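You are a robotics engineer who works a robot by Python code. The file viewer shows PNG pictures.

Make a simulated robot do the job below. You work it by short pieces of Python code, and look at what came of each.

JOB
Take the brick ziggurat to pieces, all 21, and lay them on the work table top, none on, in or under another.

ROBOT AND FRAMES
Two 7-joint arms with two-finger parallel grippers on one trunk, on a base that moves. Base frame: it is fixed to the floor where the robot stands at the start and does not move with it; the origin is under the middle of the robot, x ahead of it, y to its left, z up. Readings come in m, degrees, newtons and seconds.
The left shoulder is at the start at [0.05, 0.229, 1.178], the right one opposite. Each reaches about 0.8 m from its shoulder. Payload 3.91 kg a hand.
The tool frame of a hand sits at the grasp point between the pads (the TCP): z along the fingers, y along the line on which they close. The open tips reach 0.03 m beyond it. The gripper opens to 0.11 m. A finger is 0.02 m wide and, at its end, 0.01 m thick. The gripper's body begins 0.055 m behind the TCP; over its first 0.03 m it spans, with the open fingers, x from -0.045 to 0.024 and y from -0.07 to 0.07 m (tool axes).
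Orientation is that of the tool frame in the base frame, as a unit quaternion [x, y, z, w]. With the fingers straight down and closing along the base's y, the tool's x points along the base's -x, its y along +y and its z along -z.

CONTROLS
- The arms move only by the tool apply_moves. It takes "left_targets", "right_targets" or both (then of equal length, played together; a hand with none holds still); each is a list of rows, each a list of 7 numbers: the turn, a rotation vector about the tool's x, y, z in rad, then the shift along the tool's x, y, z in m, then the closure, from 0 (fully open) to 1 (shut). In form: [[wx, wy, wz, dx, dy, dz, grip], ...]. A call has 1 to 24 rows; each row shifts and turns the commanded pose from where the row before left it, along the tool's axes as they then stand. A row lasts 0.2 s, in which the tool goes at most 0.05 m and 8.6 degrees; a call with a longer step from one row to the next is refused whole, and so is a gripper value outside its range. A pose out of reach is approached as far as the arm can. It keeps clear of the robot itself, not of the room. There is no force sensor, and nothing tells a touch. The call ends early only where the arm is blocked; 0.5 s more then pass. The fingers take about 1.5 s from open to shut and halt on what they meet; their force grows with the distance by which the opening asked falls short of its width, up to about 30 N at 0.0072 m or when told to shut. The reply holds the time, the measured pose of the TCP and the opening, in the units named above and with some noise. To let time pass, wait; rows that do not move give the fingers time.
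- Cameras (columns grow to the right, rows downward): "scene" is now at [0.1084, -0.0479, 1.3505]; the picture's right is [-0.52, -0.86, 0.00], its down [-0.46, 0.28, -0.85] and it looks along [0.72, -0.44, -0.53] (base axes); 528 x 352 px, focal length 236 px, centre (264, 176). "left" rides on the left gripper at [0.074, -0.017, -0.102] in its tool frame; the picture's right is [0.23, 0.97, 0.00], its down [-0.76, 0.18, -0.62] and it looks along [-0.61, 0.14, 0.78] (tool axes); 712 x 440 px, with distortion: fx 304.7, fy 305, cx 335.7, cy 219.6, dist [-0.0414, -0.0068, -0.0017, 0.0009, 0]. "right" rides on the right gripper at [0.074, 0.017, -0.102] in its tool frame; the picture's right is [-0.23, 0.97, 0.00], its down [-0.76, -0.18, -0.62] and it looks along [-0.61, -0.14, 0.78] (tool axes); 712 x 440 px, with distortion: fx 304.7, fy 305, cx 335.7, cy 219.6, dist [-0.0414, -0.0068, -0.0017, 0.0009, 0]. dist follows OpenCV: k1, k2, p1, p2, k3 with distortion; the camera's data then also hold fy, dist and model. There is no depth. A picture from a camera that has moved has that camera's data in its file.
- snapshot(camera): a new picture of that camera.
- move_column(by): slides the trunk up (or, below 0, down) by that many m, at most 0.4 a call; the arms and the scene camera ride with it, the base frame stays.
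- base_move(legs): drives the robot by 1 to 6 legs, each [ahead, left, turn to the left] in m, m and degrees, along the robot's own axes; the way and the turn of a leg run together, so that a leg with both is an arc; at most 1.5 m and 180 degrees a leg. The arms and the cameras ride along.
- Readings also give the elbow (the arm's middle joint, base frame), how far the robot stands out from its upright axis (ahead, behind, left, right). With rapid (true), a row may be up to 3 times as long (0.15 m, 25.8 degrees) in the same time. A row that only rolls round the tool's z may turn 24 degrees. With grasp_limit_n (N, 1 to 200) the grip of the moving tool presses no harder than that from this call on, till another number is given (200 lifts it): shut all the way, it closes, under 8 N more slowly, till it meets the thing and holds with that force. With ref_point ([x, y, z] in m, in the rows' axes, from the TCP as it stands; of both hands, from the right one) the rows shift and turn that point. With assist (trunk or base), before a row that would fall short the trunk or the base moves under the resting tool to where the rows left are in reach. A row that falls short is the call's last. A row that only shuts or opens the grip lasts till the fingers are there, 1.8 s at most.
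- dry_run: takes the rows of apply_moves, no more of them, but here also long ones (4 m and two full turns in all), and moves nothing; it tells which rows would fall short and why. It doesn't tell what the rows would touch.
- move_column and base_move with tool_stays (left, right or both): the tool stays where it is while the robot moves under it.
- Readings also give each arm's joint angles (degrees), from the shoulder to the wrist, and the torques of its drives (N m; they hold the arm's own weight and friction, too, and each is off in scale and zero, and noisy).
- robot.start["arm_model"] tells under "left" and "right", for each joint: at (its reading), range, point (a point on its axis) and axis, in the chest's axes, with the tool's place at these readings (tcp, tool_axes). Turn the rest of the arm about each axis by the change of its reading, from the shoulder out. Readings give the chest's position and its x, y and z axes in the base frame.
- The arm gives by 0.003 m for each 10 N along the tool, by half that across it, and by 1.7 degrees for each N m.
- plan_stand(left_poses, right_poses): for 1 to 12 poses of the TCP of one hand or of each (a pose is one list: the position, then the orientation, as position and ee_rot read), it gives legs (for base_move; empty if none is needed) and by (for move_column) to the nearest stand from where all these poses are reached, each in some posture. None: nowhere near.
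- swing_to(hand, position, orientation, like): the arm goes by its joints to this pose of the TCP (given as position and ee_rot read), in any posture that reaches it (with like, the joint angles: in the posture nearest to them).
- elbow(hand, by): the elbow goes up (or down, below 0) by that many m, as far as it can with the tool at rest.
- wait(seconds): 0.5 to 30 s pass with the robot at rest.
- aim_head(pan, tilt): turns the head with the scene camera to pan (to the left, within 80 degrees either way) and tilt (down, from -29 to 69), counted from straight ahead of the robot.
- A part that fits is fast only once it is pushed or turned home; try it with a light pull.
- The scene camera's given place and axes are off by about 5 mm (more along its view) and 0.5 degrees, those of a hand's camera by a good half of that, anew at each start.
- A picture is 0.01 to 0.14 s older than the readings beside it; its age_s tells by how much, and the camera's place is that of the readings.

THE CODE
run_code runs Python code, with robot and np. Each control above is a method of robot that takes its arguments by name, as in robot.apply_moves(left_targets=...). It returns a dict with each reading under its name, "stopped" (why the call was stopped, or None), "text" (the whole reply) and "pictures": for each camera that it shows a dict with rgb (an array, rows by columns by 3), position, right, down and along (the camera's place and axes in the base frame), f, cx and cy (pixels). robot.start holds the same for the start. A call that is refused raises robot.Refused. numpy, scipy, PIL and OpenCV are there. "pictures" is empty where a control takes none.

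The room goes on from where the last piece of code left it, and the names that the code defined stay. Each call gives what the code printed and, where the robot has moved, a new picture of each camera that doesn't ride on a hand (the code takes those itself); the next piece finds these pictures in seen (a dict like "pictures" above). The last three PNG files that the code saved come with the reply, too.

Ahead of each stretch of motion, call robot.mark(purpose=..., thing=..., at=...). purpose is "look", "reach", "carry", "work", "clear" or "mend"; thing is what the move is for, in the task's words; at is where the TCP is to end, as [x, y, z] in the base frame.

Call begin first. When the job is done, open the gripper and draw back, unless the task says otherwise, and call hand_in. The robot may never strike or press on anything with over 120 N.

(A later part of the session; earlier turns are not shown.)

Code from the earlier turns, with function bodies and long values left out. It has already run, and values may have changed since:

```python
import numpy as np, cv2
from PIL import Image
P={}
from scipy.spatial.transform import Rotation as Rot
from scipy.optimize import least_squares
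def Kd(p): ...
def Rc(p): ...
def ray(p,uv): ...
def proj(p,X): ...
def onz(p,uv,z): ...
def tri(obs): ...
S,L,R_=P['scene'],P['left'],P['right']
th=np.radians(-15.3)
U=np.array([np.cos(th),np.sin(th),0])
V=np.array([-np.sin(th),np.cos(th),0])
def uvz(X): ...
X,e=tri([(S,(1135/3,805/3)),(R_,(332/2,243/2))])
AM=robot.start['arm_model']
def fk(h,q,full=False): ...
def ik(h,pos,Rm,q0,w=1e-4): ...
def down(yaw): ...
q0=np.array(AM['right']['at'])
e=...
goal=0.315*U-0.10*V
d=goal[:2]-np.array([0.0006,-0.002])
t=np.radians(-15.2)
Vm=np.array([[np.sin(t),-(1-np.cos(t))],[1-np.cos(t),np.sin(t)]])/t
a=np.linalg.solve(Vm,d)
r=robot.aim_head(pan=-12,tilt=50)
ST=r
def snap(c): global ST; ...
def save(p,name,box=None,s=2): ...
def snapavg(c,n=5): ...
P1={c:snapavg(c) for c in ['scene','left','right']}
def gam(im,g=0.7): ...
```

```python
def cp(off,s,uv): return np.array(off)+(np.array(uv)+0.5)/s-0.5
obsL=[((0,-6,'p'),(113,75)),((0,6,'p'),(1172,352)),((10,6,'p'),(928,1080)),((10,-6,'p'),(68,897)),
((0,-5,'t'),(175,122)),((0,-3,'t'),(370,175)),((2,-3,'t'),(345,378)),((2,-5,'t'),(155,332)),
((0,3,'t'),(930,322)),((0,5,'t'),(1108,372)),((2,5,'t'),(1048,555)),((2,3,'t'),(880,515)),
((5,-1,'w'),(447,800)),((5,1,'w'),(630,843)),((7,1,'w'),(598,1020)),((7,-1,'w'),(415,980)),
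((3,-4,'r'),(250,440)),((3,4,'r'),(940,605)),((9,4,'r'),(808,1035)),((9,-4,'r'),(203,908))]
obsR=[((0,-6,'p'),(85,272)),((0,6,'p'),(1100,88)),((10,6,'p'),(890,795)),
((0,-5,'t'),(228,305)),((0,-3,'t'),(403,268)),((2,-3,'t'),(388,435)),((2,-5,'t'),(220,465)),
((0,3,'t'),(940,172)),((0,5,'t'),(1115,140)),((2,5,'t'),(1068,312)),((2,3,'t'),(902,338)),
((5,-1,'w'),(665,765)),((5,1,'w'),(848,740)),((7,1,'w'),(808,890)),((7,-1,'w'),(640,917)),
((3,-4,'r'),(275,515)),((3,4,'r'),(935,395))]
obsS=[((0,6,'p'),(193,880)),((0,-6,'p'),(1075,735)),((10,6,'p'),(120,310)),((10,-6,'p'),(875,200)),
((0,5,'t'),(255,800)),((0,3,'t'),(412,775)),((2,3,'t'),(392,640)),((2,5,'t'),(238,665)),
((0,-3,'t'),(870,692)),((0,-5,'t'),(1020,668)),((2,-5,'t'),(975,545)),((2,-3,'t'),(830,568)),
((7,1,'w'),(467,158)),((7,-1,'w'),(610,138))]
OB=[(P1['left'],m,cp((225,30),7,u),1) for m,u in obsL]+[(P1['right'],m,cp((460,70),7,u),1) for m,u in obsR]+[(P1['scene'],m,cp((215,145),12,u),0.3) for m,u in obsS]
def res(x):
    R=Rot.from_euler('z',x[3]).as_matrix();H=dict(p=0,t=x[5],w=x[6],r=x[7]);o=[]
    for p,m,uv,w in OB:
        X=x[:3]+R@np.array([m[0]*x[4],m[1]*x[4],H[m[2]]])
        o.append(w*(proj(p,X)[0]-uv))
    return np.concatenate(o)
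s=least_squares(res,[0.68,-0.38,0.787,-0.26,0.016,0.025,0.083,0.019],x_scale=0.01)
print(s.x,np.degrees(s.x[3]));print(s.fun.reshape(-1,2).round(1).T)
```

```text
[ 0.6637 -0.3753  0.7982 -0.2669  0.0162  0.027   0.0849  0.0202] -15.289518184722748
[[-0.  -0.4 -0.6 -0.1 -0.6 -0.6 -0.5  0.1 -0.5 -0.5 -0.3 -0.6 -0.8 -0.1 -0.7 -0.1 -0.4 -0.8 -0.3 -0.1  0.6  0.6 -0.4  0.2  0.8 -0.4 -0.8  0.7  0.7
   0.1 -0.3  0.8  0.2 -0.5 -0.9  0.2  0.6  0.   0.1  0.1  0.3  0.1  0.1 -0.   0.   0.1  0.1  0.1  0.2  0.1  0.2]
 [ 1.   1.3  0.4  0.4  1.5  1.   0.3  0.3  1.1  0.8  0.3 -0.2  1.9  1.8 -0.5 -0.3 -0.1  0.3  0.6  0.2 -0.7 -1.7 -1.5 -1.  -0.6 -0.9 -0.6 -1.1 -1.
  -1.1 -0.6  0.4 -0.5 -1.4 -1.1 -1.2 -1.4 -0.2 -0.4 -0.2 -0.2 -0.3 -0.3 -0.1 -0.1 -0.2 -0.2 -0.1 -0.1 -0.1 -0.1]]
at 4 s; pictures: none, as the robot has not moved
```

```python
print(tri([(P1['left'],(109,149)),(P1['right'],(357,234))]))
r=robot.snapshot(camera='scene');print(r.keys())
ZO=np.array([0.6637,-0.3753,0.7975]); ZY=-15.29
def RZ(): return Rot.from_euler('z',ZY,degrees=True).as_matrix()
def W(a,b,h): return ZO+RZ()@np.array([a,b,h])
def Z(X): return RZ().T@(np.array(X)-ZO)
def Rdown(yaw): return RZ()@down(yaw)
def Rhold(phi,yaw=0):
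    c,s=np.cos(np.radians(phi)),np.sin(np.radians(phi))
    return RZ()@Rot.from_euler('z',yaw,degrees=True).as_matrix()@np.array([[0,-s,c],[-1,0,0],[0,-c,-s]]).T
CR=Rot.from_euler('z',-14.6,degrees=True).as_matrix()
def ikw(h,tip,Rm,cz,q0):
    tcp=tip-0.03*Rm[:,2]
    return ik(h,CR.T@(tcp-np.array([0.2795,-0.1768,cz])),CR.T@Rm,np.array(q0,float))
print(Z([0.2795,-0.1768,1.177]))
for cz in (1.08,1.12):
    print('cz',cz)
    for n,tip,Rm in [('top',W(.096,.008,.064),Rhold(15)),('rearL',W(.14,.08,.014),Rhold(28)),('midL',W(.056,.08,.014),Rhold(28)),('postL',W(.016,.07,.012),Rhold(28)),('postR',W(.016,-.06,.012),Rhold(35,90))]:
        q,e=ikw('left',tip,Rm,cz,[70,30,-70,70,-40,70,-20]);print(n,q.round(),round(e,4),(fk('left',q,True)[2][3]+[0,0,cz]).round(2))
    for n,tip,y in [('top',W(.096,0,.08),0),('up',W(.096,0,.15),0),('rearL',W(.13,.05,.006),0),('rearL',W(.13,.05,.006),-90),('lslope',W(.096,.08,.006),-270),('pl1',W(-.07,-.16,0),0),('pl2',W(-.07,-.35,0),0),('pl3',W(.14,-.35,0),0),('pl4',W(-.07,-.2,0.1),0)]:
        q,e=ikw('right',tip,Rdown(y),cz,[75,30,-70,70,-110,95,-135-y]);print(n,y,q.round(),round(e,4),(fk('right',q,True)[2][3]+[0,0,cz]).round(2))
```

```text
(array([ 0.7757, -0.7084,  0.7933]), [array([-0.2,  0.3]), array([ 0. , -0.3])])
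dict_keys(['stopped', 'text', 'taken', 'pictures'])
[-0.4229  0.0902  0.3795]
cz 1.08
top [ 55.  21. -63.  75. -57.  48. -73.] 0.0 [0.3  0.33 0.92]
rearL [ 62.  23. -69.  62. -57.  58. -77.] 0.0 [0.31 0.33 0.95]
midL [ 56.  35. -71.  89. -64.  47. -65.] 0.0 [0.27 0.39 0.94]
postL [ 56.  39. -75.  98. -67.  40. -59.] 0.0 [0.26 0.41 0.94]
postR [  69.  -14. -101.   90. -163.  100.  104.] 0.0 [0.33 0.14 0.97]
top 0 [  78.   22.  -69.   82. -104.  105. -123.] 0.0 [ 0.34 -0.33  1.03]
up 0 [  85.   20.  -66.   80.  -99.  111. -123.] 0.0 [ 0.35 -0.32  1.06]
rearL 0 [  77.   11.  -79.   64. -105.   92. -128.] 0.0 [ 0.35 -0.27  1.02]
rearL -90 [  79.   11.  -82.   64. -102.   91.  -37.] 0.0 [ 0.35 -0.27  1.02]
lslope -270 [  75.   10.  -76.   72. -108.   95.  150.] 0.0 [ 0.35 -0.26  1.  ]
pl1 0 [  63.   66.  -73.  127. -103.   90. -120.] 0.0 [ 0.18 -0.5   1.02]
pl2 0 [  56.   90.  -68.  112.  -94.   79. -157.] 0.0 [ 0.07 -0.54  1.08]
pl3 0 [  84.   51.  -92.   58.  -90.   82. -172.] 0.0033 [ 0.26 -0.46  1.06]
pl4 0 [  74.   72.  -64.  127.  -87.  101. -126.] 0.0 [ 0.16 -0.52  1.06]
cz 1.12
top [ 52.  19. -63.  70. -55.  49. -80.] 0.0 [0.29 0.32 0.94]
rearL [ 59.  21. -69.  56. -56.  58. -83.] 0.0 [0.31 0.32 0.97]
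midL [ 52.  33. -71.  84. -63.  46. -71.] 0.0 [0.27 0.38 0.96]
postL [ 50.  37. -73.  94. -68.  41. -65.] 0.0 [0.25 0.4  0.96]
postR [  68.  -14. -107.   86. -164.   96.  108.] 0.0 [0.32 0.13 1.  ]
top 0 [  75.   23.  -72.   82. -105.  100. -123.] 0.0 [ 0.34 -0.33  1.05]
up 0 [  82.   22.  -70.   81. -100.  106. -123.] 0.0 [ 0.34 -0.33  1.09]
rearL 0 [  72.   10.  -76.   62. -111.   91. -130.] 0.0 [ 0.34 -0.26  1.03]
rearL -90 [  74.   10.  -80.   62. -107.   89.  -39.] 0.0 [ 0.35 -0.27  1.04]
lslope -270 [  71.    9.  -77.   70. -111.   92.  148.] 0.0 [ 0.34 -0.26  1.02]
pl1 0 [  65.   65.  -83.  125. -108.   83. -119.] 0.0 [ 0.19 -0.5   1.06]
pl2 0 [  62.   88.  -81.  110.  -98.   73. -156.] 0.0 [ 0.08 -0.54  1.11]
pl3 0 [  80.   50.  -93.   56.  -90.   77. -172.] 0.0053 [ 0.26 -0.45  1.08]
pl4 0 [  70.   73.  -68.  127.  -93.   95. -126.] 0.0 [ 0.15 -0.52  1.09]
at 4 s; pictures: none, as the robot has not moved
```

```python
for c in ('left','right'):
    ps=[snap(c) for _ in range(8)]
    print(c,np.mean([p['position'] for p in ps],0),np.std([p['position'] for p in ps],0),np.std([p['along'] for p in ps],0))
print(robot.snapshot(camera='left')['text'])
print(ST['text']); print(ST['pictures'].keys())
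MOUNT={}
for c,sg in (('left',-1),('right',1)):
    p=P[c];Rt=Rot.from_quat(robot.start[c+'_ee_rot']).as_matrix();t=np.array(robot.start[c+'_position'])
    print(Rt.T@(p['position']-t),Rc(p)@Rt)
    p=P1[c];Rt=Rot.from_quat(ST[c+'_ee_rot']).as_matrix();t=np.array(ST[c+'_position'])
    print(Rt.T@(p['position']-t),Rc(p)@Rt)
def cat(ims,name,axis=1):
    h=max(i.shape[1-axis] for i in ims)
    ims=[np.pad(i,((0,h-i.shape[0]),(0,0),(0,0))) if axis==1 else np.pad(i,((0,0),(0,h-i.shape[1]),(0,0))) for i in ims]
    Image.fromarray(np.concatenate(ims,axis)).save(name)
def zoom(p,box,s,g=0.75):
    im=gam(p['rgb'],g)[box[1]:box[3],box[0]:box[2]]
    return cv2.resize(im,None,fx=s,fy=s,interpolation=cv2.INTER_CUBIC)
cat([zoom(P1['left'],(140,120,240,260),7),zoom(P1['left'],(420,175,520,315),7)],'a.png')
cat([zoom(P1['right'],(150,170,250,310),7),zoom(P1['right'],(430,120,530,260),7)],'b.png')
save(gam(P1['scene']['rgb']),'c.png',(170,0,350,145),7)
```

```text
left [ 0.5832 -0.3519  1.2194] [0. 0. 0.] [0. 0. 0.]
right [ 0.429  -0.5715  1.2159] [0. 0. 0.] [0. 0. 0.]
taken
t: 3.5
left_position: [0.6589, -0.3534, 1.1168]
left_ee_rot: [0.125, 0.992, 0.0, 0.0]
left_width: 0.1099
left_joint angles: [105.8, 1.4, -85.3, 81.5, -75.0, 97.1, -98.2]
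left_joint torques: [12.26, 1.72, 5.24, -1.51, -0.01, -0.04, -0.01]
left_elbow: [0.6731, -0.0541, 1.2644]
right_position: [0.4961, -0.6074, 1.1127]
right_ee_rot: [0.127, 0.992, 0.0, 0.001]
right_width: 0.1097
right_joint angles: [68.5, 81.6, -40.3, 123.7, -76.0, 115.2, -136.1]
right_joint torques: [5.98, 3.19, 4.78, -0.68, 0.06, -0.05, -0.24]
right_elbow: [0.2526, -0.7234, 1.1716]
trunk travel left (down, up): [-0.398, 0.105]
robot x, y, heading: [0.2798, -0.1794, -14.6]
stands out: [0.455, 0.295, 0.295, 0.6]
chest position: [0.2804, -0.1781, 1.178]
chest axes: [[0.9678, -0.2517, 0.0], [0.2517, 0.9678, 0.0], [0.0, 0.0, 1.0]]
head pan, tilt: [-12.0, 50.1]
dict_keys([])
[ 0.0737 -0.0178 -0.1019] [[ 0.2293  0.9734 -0.0025]
 [-0.7628  0.1781 -0.6217]
 [-0.6047  0.1444  0.7833]]
[ 0.0737 -0.0173 -0.1026] [[ 0.2259  0.9741 -0.0003]
 [-0.7622  0.1766 -0.6228]
 [-0.6066  0.1409  0.7824]]
[ 0.0727  0.0169 -0.1036] [[-0.2287  0.9735 -0.0001]
 [-0.761  -0.1788 -0.6236]
 [-0.6071 -0.1425  0.7818]]
[ 0.0738  0.0179 -0.1033] [[-0.226   0.9741 -0.0001]
 [-0.7624 -0.1769 -0.6224]
 [-0.6063 -0.1406  0.7827]]
at 4 s; pictures: a.png, b.png, c.png
```

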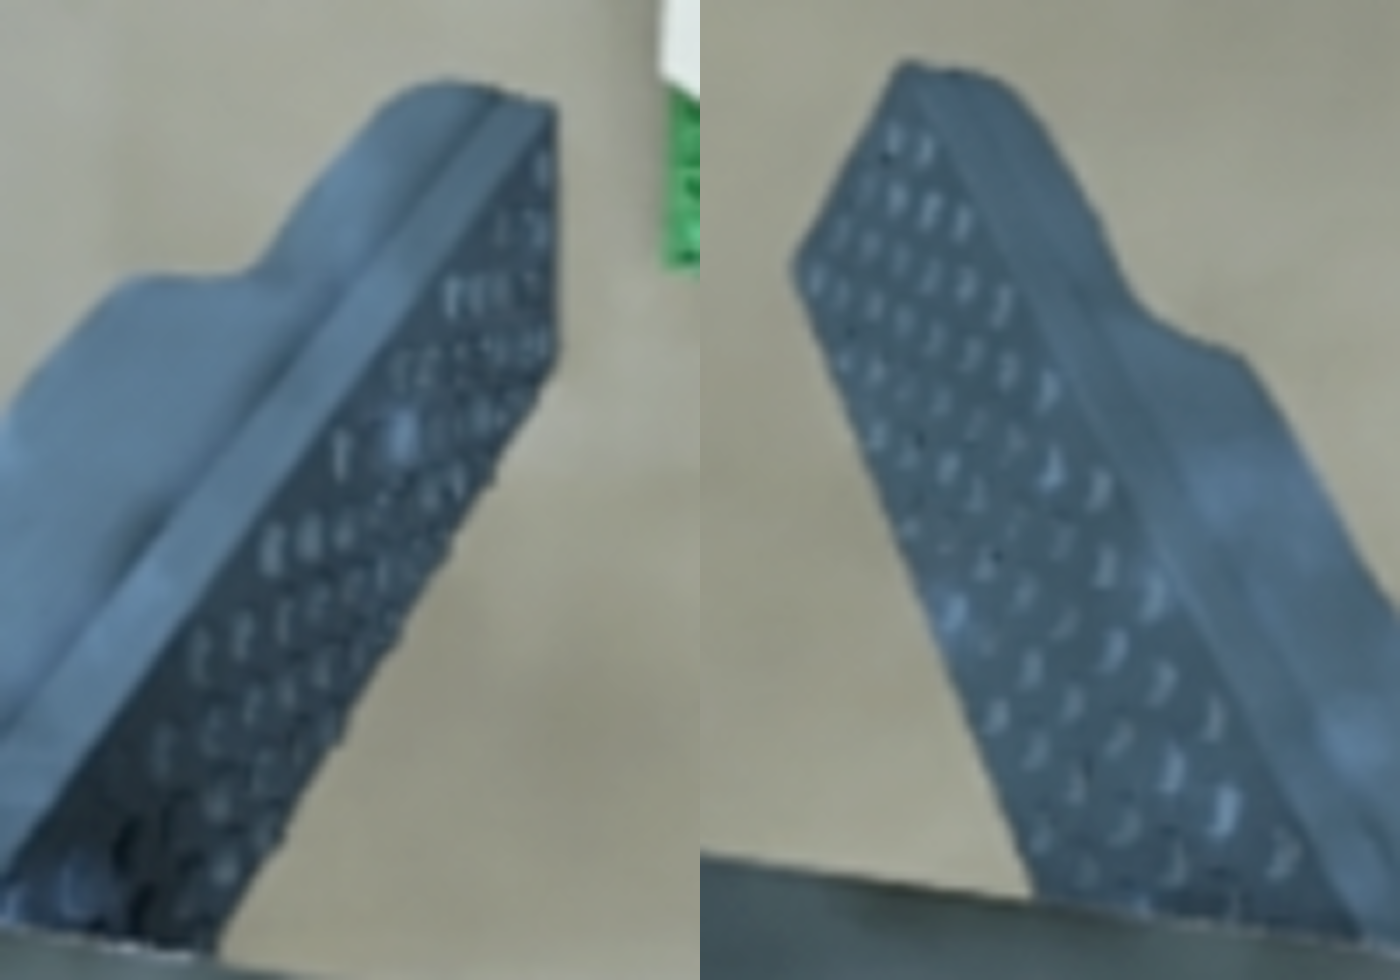

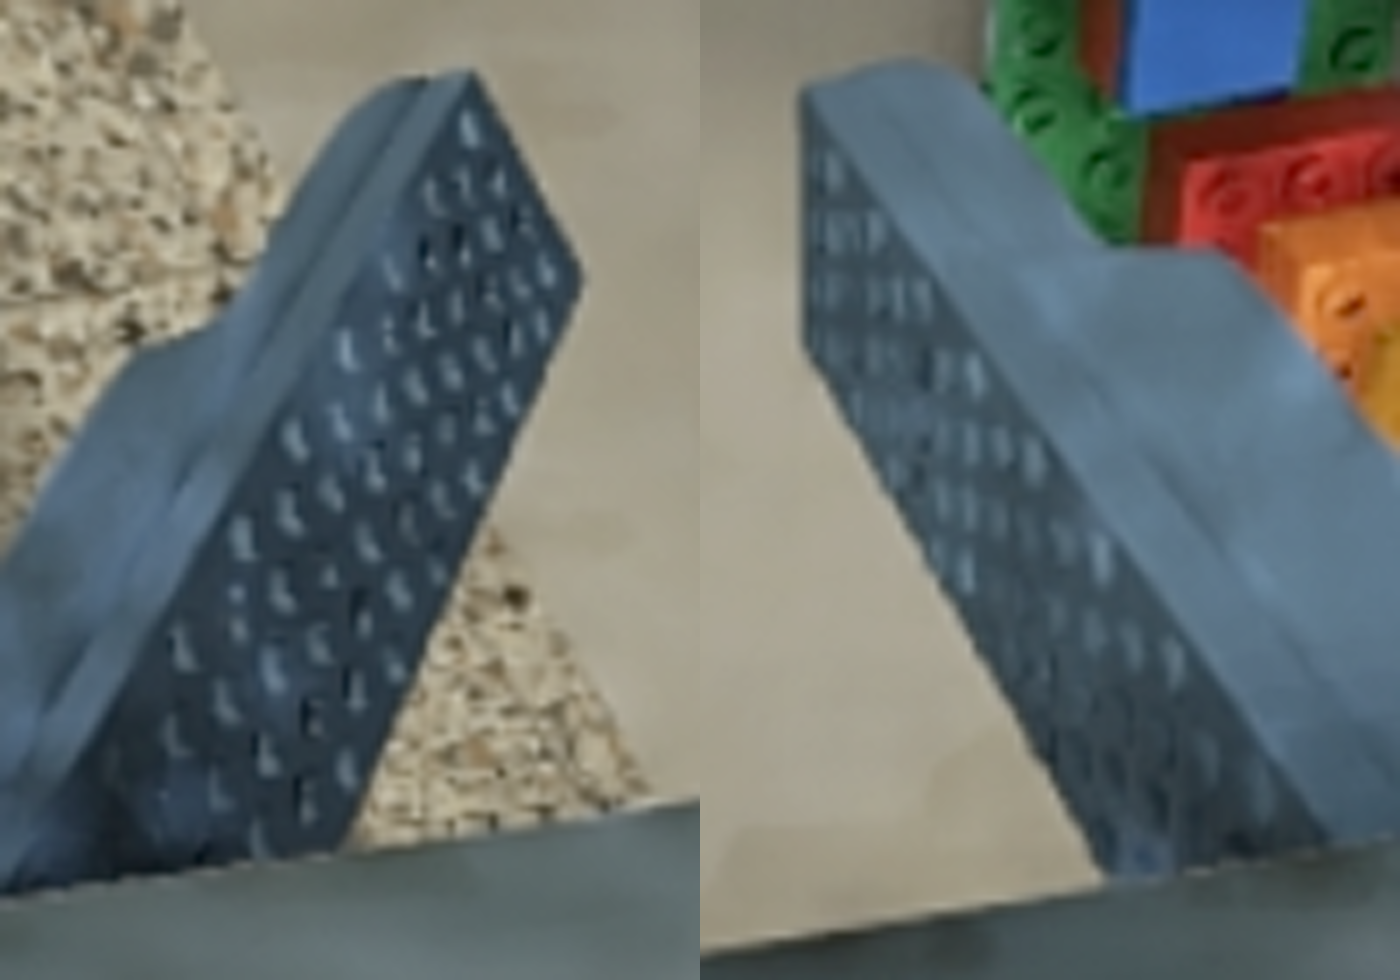

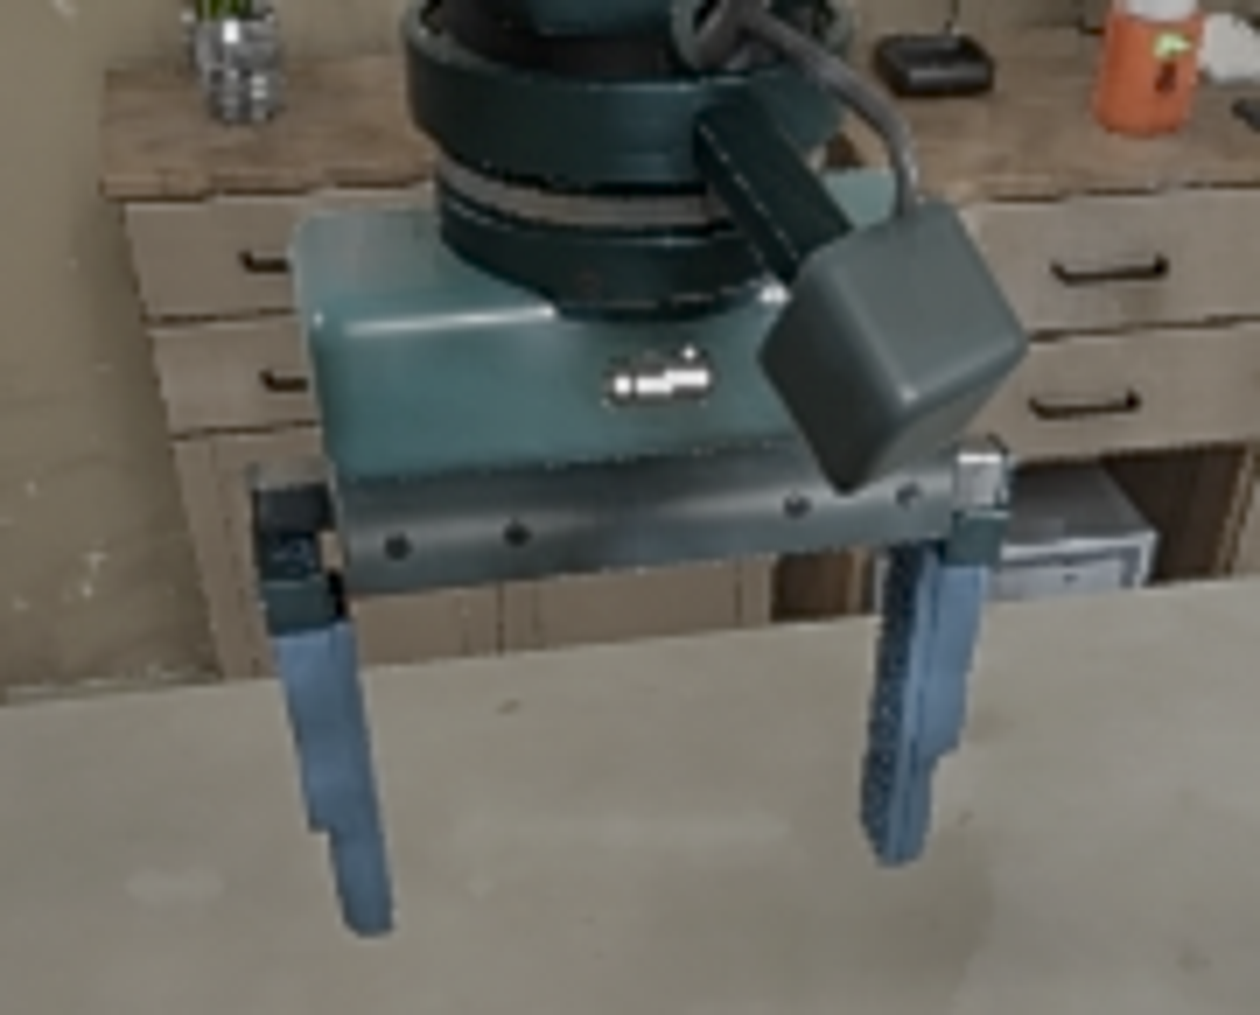

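```python
def nominal(c):
    sg=-1 if c=='left' else 1
    t=np.array([0.0738,0.0172*sg,-0.1025]); al=np.array([-0.6068,-0.1412*sg,0.7822]); al/=np.linalg.norm(al)
    ri=np.cross(al,[0,0,1.]); ri/=np.linalg.norm(ri); 
    if ri[1]<0: ri=-ri
    return t,np.array([ri,np.cross(al,ri),al])
MT={c:nominal(c) for c in ('left','right')};print(MT)
def toolpose(c,p):
    t,M=MT[c]; Rt=Rc(p).T@M
    return np.array(p['position'])-Rt@t,Rt
CAL={'left':np.zeros(6),'right':np.zeros(6),'scene':np.zeros(6)}
def fix(c,p,cal=None):
    x=(cal or CAL)[c]; R=Rc(p); q=dict(p)
    q['position']=np.array(p['position'])+R.T@x[:3]
    R2=Rot.from_rotvec(x[3:]).as_matrix()@R
    q['right'],q['down'],q['along']=R2; return q
FING={'left':[((.01,-1),(140,120),(557,103),0),((-.01,-1),(140,120),(558,365),0),((.01,1),(420,175),(205,62),0),((-.01,1),(420,175),(90,265),0),
 ((.01,-1),(140,120),(10,870),1),((-.01,-1),(140,120),(217,945),1),((.01,1),(420,175),(665,935),1),((-.01,1),(420,175),(337,890),1)],
 'right':[((.01,-1),(150,170),(470,68),0),((-.01,-1),(150,170),(585,280),0),((.01,1),(430,120),(102,88),0),((-.01,1),(430,120),(103,350),0),
 ((.01,-1),(150,170),(20,875),1),((-.01,-1),(150,170),(345,845),1),((.01,1),(430,120),(630,840),1),((-.01,1),(430,120),(405,880),1)]}
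def fres(cal,fw=0.01,tz=0.03,hw=0.0549):
    o=[]
    for c in FING:
        t,Rt=toolpose(c,P1[c]);q=fix(c,P1[c],cal)
        for (x,sy),off,uv,line in FING[c]:
            uv=cp(off,7,uv); x=np.sign(x)*fw
            if not line: o+=list(proj(q,t+Rt@[x,sy*hw,tz])[0]-uv)
            else:
                oo,v=ray(q,uv); oo=Rt.T@(oo-t); v=Rt.T@v
                n=np.cross(v,[0,0,1]);n/=np.linalg.norm(n)
                o.append(n@(np.array([x,sy*hw,0])-oo)*305/0.1)
    return np.array(o)
print(fres(CAL).round(1))
HH=dict(p=0,t=0.0256,w=0.0832,r=0.0192)
VIEWS=[('left',P1['left'],[((m[0]*.016,m[1]*.016,HH[m[2]]),cp((225,30),7,u)) for m,u in obsL],1),
('right',P1['right'],[((m[0]*.016,m[1]*.016,HH[m[2]]),cp((460,70),7,u)) for m,u in obsR],1),
('scene',P1['scene'],[((m[0]*.016,m[1]*.016,HH[m[2]]),cp((215,145),12,u)) for m,u in obsS],1)]
def bundle(verbose=True):
    def f(x):
        cal={'left':x[4:10],'right':x[10:16],'scene':x[16:22]}
        R=Rot.from_euler('z',x[3]).as_matrix();o=[]
        for c,p,ob,w in VIEWS:
            X=x[:3]+np.array([m for m,_ in ob])@R.T
            o.append((w*(proj(fix(c,p,cal),X)-np.array([u for _,u in ob]))).ravel()/0.6)
        o.append(fres(cal,x[22],x[23],x[24])/0.7)
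        o.append(x[4:16]/np.tile([.003]*3+[.005]*3,2));o.append(x[16:22]/([.005]*3+[.009]*3))
        o.append((x[22:25]-[0.01,0.03,0.0549])/[0.001,0.0005,0.0003])
        return np.concatenate(o)
    s=least_squares(f,np.r_[ZO,np.radians(ZY),CAL['left'],CAL['right'],CAL['scene'],0.01,0.03,0.0549],x_scale=0.001)
    sd=np.sqrt(np.diag(np.linalg.inv(s.jac.T@s.jac)))
    if verbose: print('pose',s.x[:3],np.degrees(s.x[3]),sd[:4]);print(s.x[4:22].reshape(3,6));print(sd[4:22].reshape(3,6));print(s.x[22:],np.sqrt(np.mean(s.fun**2)))
    return s
s=bundle();x=s.x
print(fres({'left':x[4:10],'right':x[10:16]},*x[22:]).round(1))
```

```text
{'left': (array([ 0.0738, -0.0172, -0.1025]), array([[ 0.2266,  0.974 , -0.    ],
       [-0.7619,  0.1773, -0.623 ],
       [-0.6068,  0.1412,  0.7822]])), 'right': (array([ 0.0738,  0.0172, -0.1025]), array([[-0.2266,  0.974 ,  0.    ],
       [-0.7619, -0.1773, -0.623 ],
       [-0.6068, -0.1412,  0.7822]]))}
[ 3.9 -4.4  3.5 -3.7 -2.3 -6.  -2.2 -3.8 -0.6  1.4  2.1 -0.2  8.4 -1.8  8.2 -0.9  4.5 -2.4  4.6 -1.7  7.6 10.7  5.8  6. ]
pose [ 0.6616 -0.3743  0.8022] -15.145706015030747 [0.0008 0.0006 0.001  0.0024]
[[ 0.0001 -0.0028  0.003   0.0013 -0.0005  0.0015]
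 [ 0.0027 -0.0004  0.002  -0.0046 -0.0029  0.003 ]
 [-0.0006  0.0002  0.0029 -0.0016 -0.0025  0.0012]]
[[0.0004 0.0005 0.0009 0.0023 0.0026 0.0017]
 [0.0003 0.0005 0.0009 0.0022 0.0018 0.0016]
 [0.0033 0.0034 0.0027 0.0054 0.0054 0.0046]]
[0.0095 0.0298 0.0551] 0.6899068029844919
[ 0.4  0.4  0.3 -0.3 -0.5 -0.3 -0.2  0.6 -0.4  0.1  0.3  0.   0.8  0.6  0.4  0.4 -0.1  0.2  0.2 -0.4 -0.8 -0.2 -0.2  0.2]
at 4 s; pictures: none, as the robot has not moved
```

```python
from scipy.spatial.transform import Slerp
def adopt(s):
    global ZO,ZY
    x=s.x;ZO=x[:3].copy();ZY=np.degrees(x[3]);CAL.update(left=x[4:10].copy(),right=x[10:16].copy(),scene=x[16:22].copy())
adopt(s)
def meas(h):
    t,Rt=toolpose(h,snap(h)); return t+0.03*Rt[:,2],Rt
CMD={h:list(meas(h))+[0.0] for h in ('left','right')}   # tip point, orientation, closure
def G(w): return float(np.clip(1-w/0.11,0,1))
def wp(p,R=None,g=None,v=0.045,r=0.02,w=8.2): return dict(p=np.array(p,float),R=R,g=g,v=v,r=r,w=w)
def path(start,wps):
    Ps=[start[0]];Rs=[start[1]];gs=[start[2]]
    for k in wps:
        Ps.append(k['p']);Rs.append(Rs[-1] if k['R'] is None else k['R']);gs.append(gs[-1] if k['g'] is None else k['g'])
    n=len(wps);N=200;u=np.linspace(0,n,n*N+1)
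    Ps=np.array(Ps);X=np.array([np.interp(u,range(n+1),Ps[:,i]) for i in range(3)]).T
    Ls=np.linalg.norm(np.diff(Ps,axis=0),axis=1)
    for i in range(1,n):
        if min(Ls[i-1],Ls[i])<1e-6: continue
        r=wps[i-1]['r'];f0=min(.5,r/Ls[i-1]);f1=min(.5,r/Ls[i])
        i0=int(round((i-f0)*N));i1=int(round((i+f1)*N));ic=i*N
        if i0==ic or i1==ic: continue
        A,B,C=X[i0].copy(),Ps[i],X[i1].copy()
        t=np.interp(np.arange(i0,i1+1),[i0,ic,i1],[0,.5,1])[:,None]
        X[i0:i1+1]=(1-t)**2*A+2*t*(1-t)*B+t*t*C
    sl=Slerp(range(n+1),Rot.from_matrix(np.array(Rs)));RR=sl(u)
    T=X-0.03*RR.as_matrix()[:,:,2]
    seg=np.minimum((u[:-1]+1e-9).astype(int),n-1)
    vv=np.array([k['v'] for k in wps])[seg];ww=np.array([k['w'] for k in wps])[seg]
    dp=np.maximum(np.linalg.norm(np.diff(X,axis=0),axis=1),np.linalg.norm(np.diff(T,axis=0),axis=1))
    c=np.maximum(dp/vv,np.degrees((RR[:-1].inv()*RR[1:]).magnitude())/ww)+1e-9
    cc=np.r_[0,np.cumsum(c)];m=max(1,int(np.ceil(cc[-1]-1e-3)))
    us=np.interp(np.linspace(0,cc[-1],m+1)[1:],cc,u)
    out=[]
    for q in us:
        out.append([np.array([np.interp(q,u,X[:,i]) for i in range(3)]),sl(min(q,n)).as_matrix(),gs[min(n,int(np.ceil(q-1e-9)))]])
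    return out
def torows(start,poses):
    rows=[];p,R,_=start
    for p2,R2,g in poses:
        d=R.T@((p2-0.03*R2[:,2])-(p-0.03*R[:,2]))
        rows.append([float(x) for x in np.r_[Rot.from_matrix(R.T@R2).as_rotvec(),d,g]]);p,R=p2,R2
    return rows
def boxes(h,g):
    w=0.11*(1-g)/2;sg=-1 if h=='left' else 1
    B=[((-.045,-.06,-.112),(.026,.06,-.055)),((-.042,-.042,-.24),(.042,.042,-.112)),((.063,.019*sg-.021,-.136),(.104,.019*sg+.021,-.092))]
    for s_ in (-1,1):
        for th_,z0,z1,xw in ((.01,.01,.03,.01),(.015,-.04,.01,.01),(.017,-.075,-.04,.02)):
            B.append(((-xw,min(s_*w,s_*(w+th_)),z0),(xw,max(s_*w,s_*(w+th_)),z1)))
    return np.array(B)
_g=np.array(np.meshgrid(*[np.linspace(0,1,6)]*3)).reshape(3,-1).T;_g=_g[((_g==0)|(_g==1)).any(1)]
def pts(h,pose):
    p,R,g=pose;B=boxes(h,g)
    return (np.concatenate([b[0]+_g*(b[1]-b[0]) for b in B])-[0,0,.03])@R.T+p
def bdist(X,B):
    d=np.maximum(B[None,:,0]-X[:,None],X[:,None]-B[None,:,1])
    return np.linalg.norm(np.maximum(d,0),axis=2)+np.minimum(d.max(2),0)
def gap(pl,pr):
    a=bdist((pts('left',pl)-pr[0])@pr[1]+[0,0,.03],boxes('right',pr[2])).min()
    b=bdist((pts('right',pr)-pl[0])@pl[1]+[0,0,.03],boxes('left',pl[2])).min()
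    return min(a,b)
def plan(left=None,right=None,dl=0,dr=0):
    seq={}
    for h,w,d in (('left',left,dl),('right',right,dr)):
        if w is not None: seq[h]=[list(CMD[h])]*d+(path(CMD[h],w) if isinstance(w[0],dict) else list(w))
    n=max(len(v) for v in seq.values())
    for h in seq: seq[h]=seq[h]+[seq[h][-1]]*(n-len(seq[h]))
    return seq
def check(seq,dry=True):
    n=len(next(iter(seq.values())));f={h:seq.get(h,[CMD[h]]*n) for h in CMD}
    print('rows',n,'gap mm',[int(1000*gap(f['left'][i],f['right'][i])) for i in range(n)])
    for h in seq: print(h,'lowest over plate top mm',[int(1000*(pts(h,q)[:,2].min()-ZO[2])) for q in f[h]])
    if dry:
        st=int(np.ceil(n/24));print(robot.dry_run(**{h+'_targets':torows(CMD[h],seq[h][::-1][::st][::-1]) for h in seq})['text'])
def run(seq,**kw):
    global ST
    n=len(next(iter(seq.values())));k=int(np.ceil(n/24));m=int(np.ceil(n/k))
    for i in range(0,n,m):
        ST=robot.apply_moves(**{h+'_targets':torows(CMD[h],seq[h][i:i+m]) for h in seq},**kw)
        for h in seq: CMD[h]=list(seq[h][i:i+m][-1])
        if ST['stopped']: print('STOPPED',ST['text']); raise RuntimeError('stopped')
    return ST
def status(hs=('left','right')):
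    for h in hs:
        p,R=meas(h)
        print(h,'tip',(Z(p)*1000).round(1),'err mm',(RZ().T@(p-CMD[h][0])*1000).round(1),'deg',np.degrees(RZ().T@Rot.from_matrix(R@CMD[h][1].T).as_rotvec()).round(2),'w',ST[h+'_width'],'q',ST[h+'_joint angles'],'tq',ST[h+'_joint torques'])
def tcp(p,R): return [float(x) for x in np.round(p-0.03*R[:,2],4)]
for h in CMD: print(Z(CMD[h][0]))
sv={h:list(CMD[h]) for h in CMD}
for h in CMD: CMD[h][0]=CMD[h][0]-[0,0,0.065]
LW=[wp(W(.096,.075,.09),Rhold(15),G(.055))]
RW=[wp(W(.096,0,.125),Rdown(0),G(.046))]
check(plan(LW,RW,dr=6),dry=False)
CMD.update(sv)
```

```text
[-0.008   0.0193  0.2847]
[-0.0989 -0.2675  0.2813]
rows 14 gap mm [175, 184, 194, 208, 225, 244, 228, 209, 191, 166, 137, 107, 76, 50]
left lowest over plate top mm [207, 194, 182, 171, 159, 149, 138, 128, 119, 110, 102, 94, 80, 68]
right lowest over plate top mm [216, 216, 216, 216, 216, 216, 204, 193, 182, 170, 159, 147, 136, 125]
at 4 s; pictures: none, as the robot has not moved
```

```python
robot.mark(purpose='reach',thing='white top tile (left hand to hold the blue brick under it)',at=tcp(W(.096,0,.125),Rdown(0)))
ST=robot.move_column(by=-0.065)
for h in CMD: CMD[h]=list(meas(h))+[0.0];print(Z(CMD[h][0]))
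sq=plan(LW,RW,dr=5);check(sq)
```

```text
[-0.0085  0.0195  0.2209]
[-0.0981 -0.2679  0.2162]
rows 14 gap mm [175, 185, 195, 209, 225, 209, 189, 171, 152, 124, 94, 64, 36, 50]
left lowest over plate top mm [208, 195, 183, 171, 160, 149, 139, 129, 119, 111, 102, 94, 81, 68]
right lowest over plate top mm [216, 216, 216, 216, 216, 204, 193, 181, 170, 159, 147, 136, 125, 125]
every row is in reach
at 5 s; pictures: scene
```

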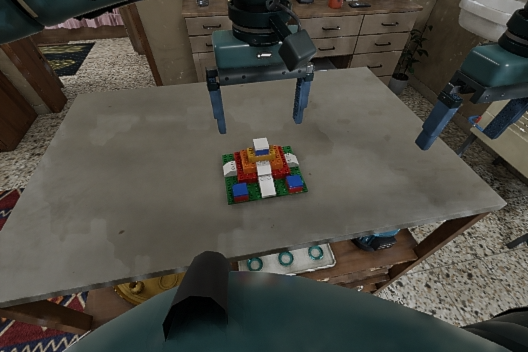

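```python
run(plan(LW,RW,dr=6));status()
# model of the pieces: (row0,row1,col0,col1,h0,h1) in studs and metres
BH=.0192
MODEL={'plate':(0,10,-6,6,-.0064,0),'red':(3,9,-4,4,0,BH),'oL':(4,8,1,3,BH,2*BH),'oR':(4,8,-3,-1,BH,2*BH),'yel':(5,7,-2,2,2*BH,3*BH),'blue':(5,7,-1,1,3*BH,4*BH),'wt':(5,7,-1,1,4*BH,4*BH+.0064),
'pL':(0,2,3,5,0,BH),'pR':(0,2,-5,-3,0,BH),'tL':(0,2,3,5,BH,BH+.0064),'tR':(0,2,-5,-3,BH,BH+.0064)}
def overlay(c,p,box,s,names=None,g=0.75,extra=[]):
    q=fix(c,p);im=zoom(p,box,s,g).copy()
    def px(X): return tuple(np.round(((proj(q,X)[0]-box[:2]+.5)*s-.5)*16).astype(int).tolist())
    for n in (MODEL if names is None else names):
        a0,a1,b0,b1,h0,h1=MODEL[n] if isinstance(n,str) else n
        C=[(a0,b0),(a0,b1),(a1,b1),(a1,b0)]
        for k in range(4):
            A,B=C[k],C[(k+1)%4]
            cv2.line(im,px(W(A[0]*.016,A[1]*.016,h1)),px(W(B[0]*.016,B[1]*.016,h1)),(255,0,255),1,cv2.LINE_AA,4)
    for X in extra: cv2.circle(im,px(X),40,(0,255,255),1,cv2.LINE_AA,4)
    return im
P2={c:snap(c) for c in ['scene','left','right']}
save(overlay('left',P2['left'],(0,0,712,440),2),'a.png',s=1);save(overlay('right',P2['right'],(0,0,712,440),2),'b.png',s=1)
```

```text
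left tip [97.2 73.7 88.8] err mm [ 1.2 -1.3 -1.2] deg [0.01 0.28 0.15] w 0.0546 q [55.7, 31.4, -66.3, 77.9, -46.6, 50.5, -80.1] tq [13.35, 1.32, 5.26, 3.09, 0.55, -0.28, 0.01]
right tip [ 96.7  -3.9 125.2] err mm [ 0.7 -3.9  0.2] deg [ 0.06  0.41 -0.04] w 0.0459 q [85.9, 24.2, -78.8, 82.7, -94.6, 99.2, -121.6] tq [13.95, 0.43, 5.93, 1.26, 0.02, -0.14, -0.25]
at 8 s; pictures: scene, a.png, b.png
```

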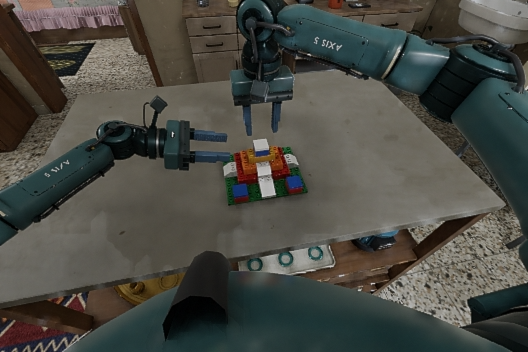

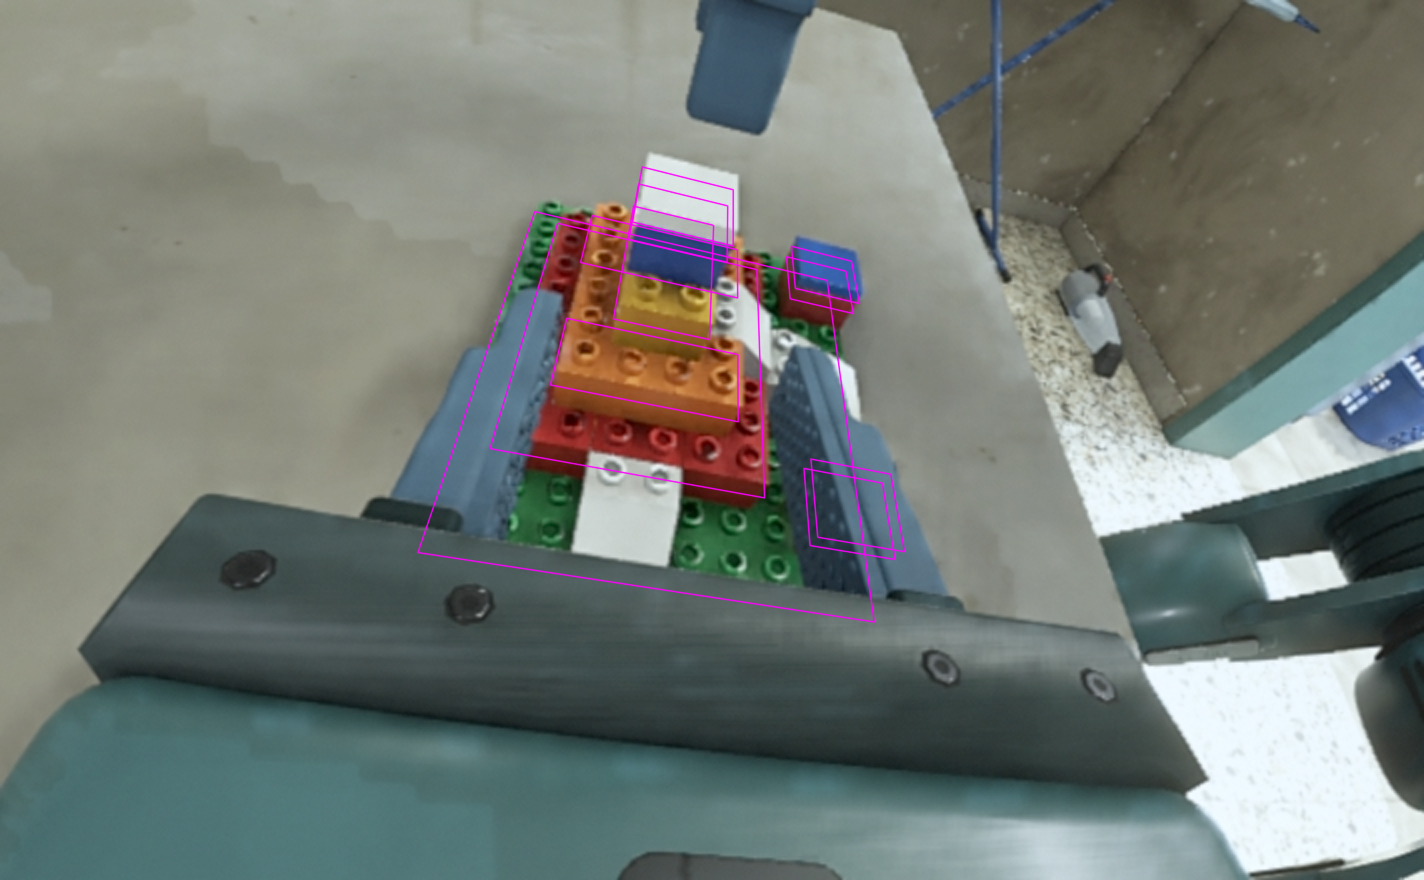

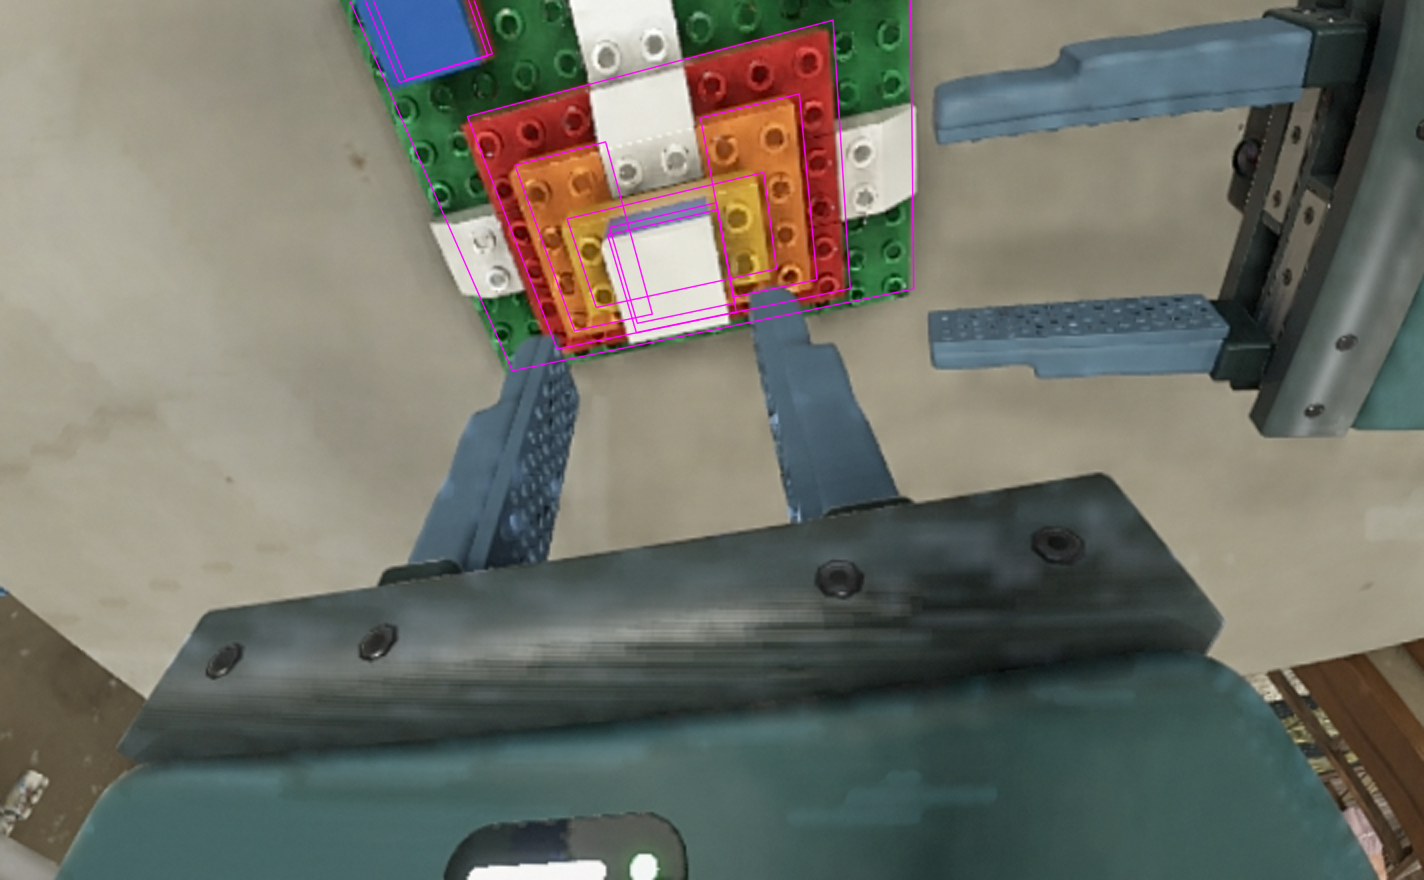

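```python
print(ST['text']);status()
for c in P2: print(c,P2[c]['position'],P2[c]['age_s'])
P2={c:snap(c) for c in ['scene','left','right']}
for c in P2: print(c,P2[c]['position'],P2[c]['age_s'])
save(overlay('left',P2['left'],(235,60,445,310),5,[]),'a.png',s=1);save(overlay('right',P2['right'],(170,0,470,200),5,[]),'b.png',s=1)
```

```text
t: 8.1
left_position: [0.784, -0.3008, 0.8982]
left_ee_rot: [-0.484, 0.629, -0.368, -0.484]
left_width: 0.0546
left_joint angles: [55.7, 31.4, -66.3, 77.9, -46.6, 50.5, -80.1]
left_joint torques: [13.35, 1.32, 5.26, 3.09, 0.55, -0.28, 0.01]
left_elbow: [0.6474, 0.115, 0.9713]
right_position: [0.753, -0.4032, 0.9561]
right_ee_rot: [0.133, 0.991, 0.0, -0.004]
right_width: 0.0459
right_joint angles: [85.9, 24.2, -78.8, 82.7, -94.6, 99.2, -121.6]
right_joint torques: [13.95, 0.43, 5.93, 1.26, 0.02, -0.14, -0.25]
right_elbow: [0.5259, -0.591, 1.1024]
left joints allow a turn about the tool's z of: [100.0, -310.0]
right joints allow a turn about the tool's z of: [290.0, -50.0]
trunk travel left (down, up): [-0.333, 0.17]
robot x, y, heading: [0.2798, -0.1794, -14.6]
stands out: [0.574, 0.295, 0.448, 0.406]
chest position: [0.2806, -0.1785, 1.1172]
chest axes: [[0.9678, -0.2518, 0.0002], [0.2518, 0.9678, 0.0003], [-0.0003, -0.0003, 1.0]]
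head pan, tilt: [-12.0, 50.1]
left tip [97.2 73.7 88.8] err mm [ 1.2 -1.3 -1.2] deg [0.01 0.28 0.15] w 0.0546 q [55.7, 31.4, -66.3, 77.9, -46.6, 50.5, -80.1] tq [13.35, 1.32, 5.26, 3.09, 0.55, -0.28, 0.01]
right tip [ 96.7  -3.9 125.2] err mm [ 0.7 -3.9  0.2] deg [ 0.06  0.41 -0.04] w 0.0459 q [85.9, 24.2, -78.8, 82.7, -94.6, 99.2, -121.6] tq [13.95, 0.43, 5.93, 1.26, 0.02, -0.14, -0.25]
scene [ 0.3793 -0.221   1.2629] 0.03
left [ 0.82   -0.228   0.9965] 0.035
right [ 0.6881 -0.3678  1.0604] 0.023
scene [ 0.3793 -0.221   1.2629] 0.03
left [ 0.82   -0.228   0.9965] 0.035
right [ 0.6881 -0.3678  1.0604] 0.023
at 8 s; pictures: a.png, b.png
```

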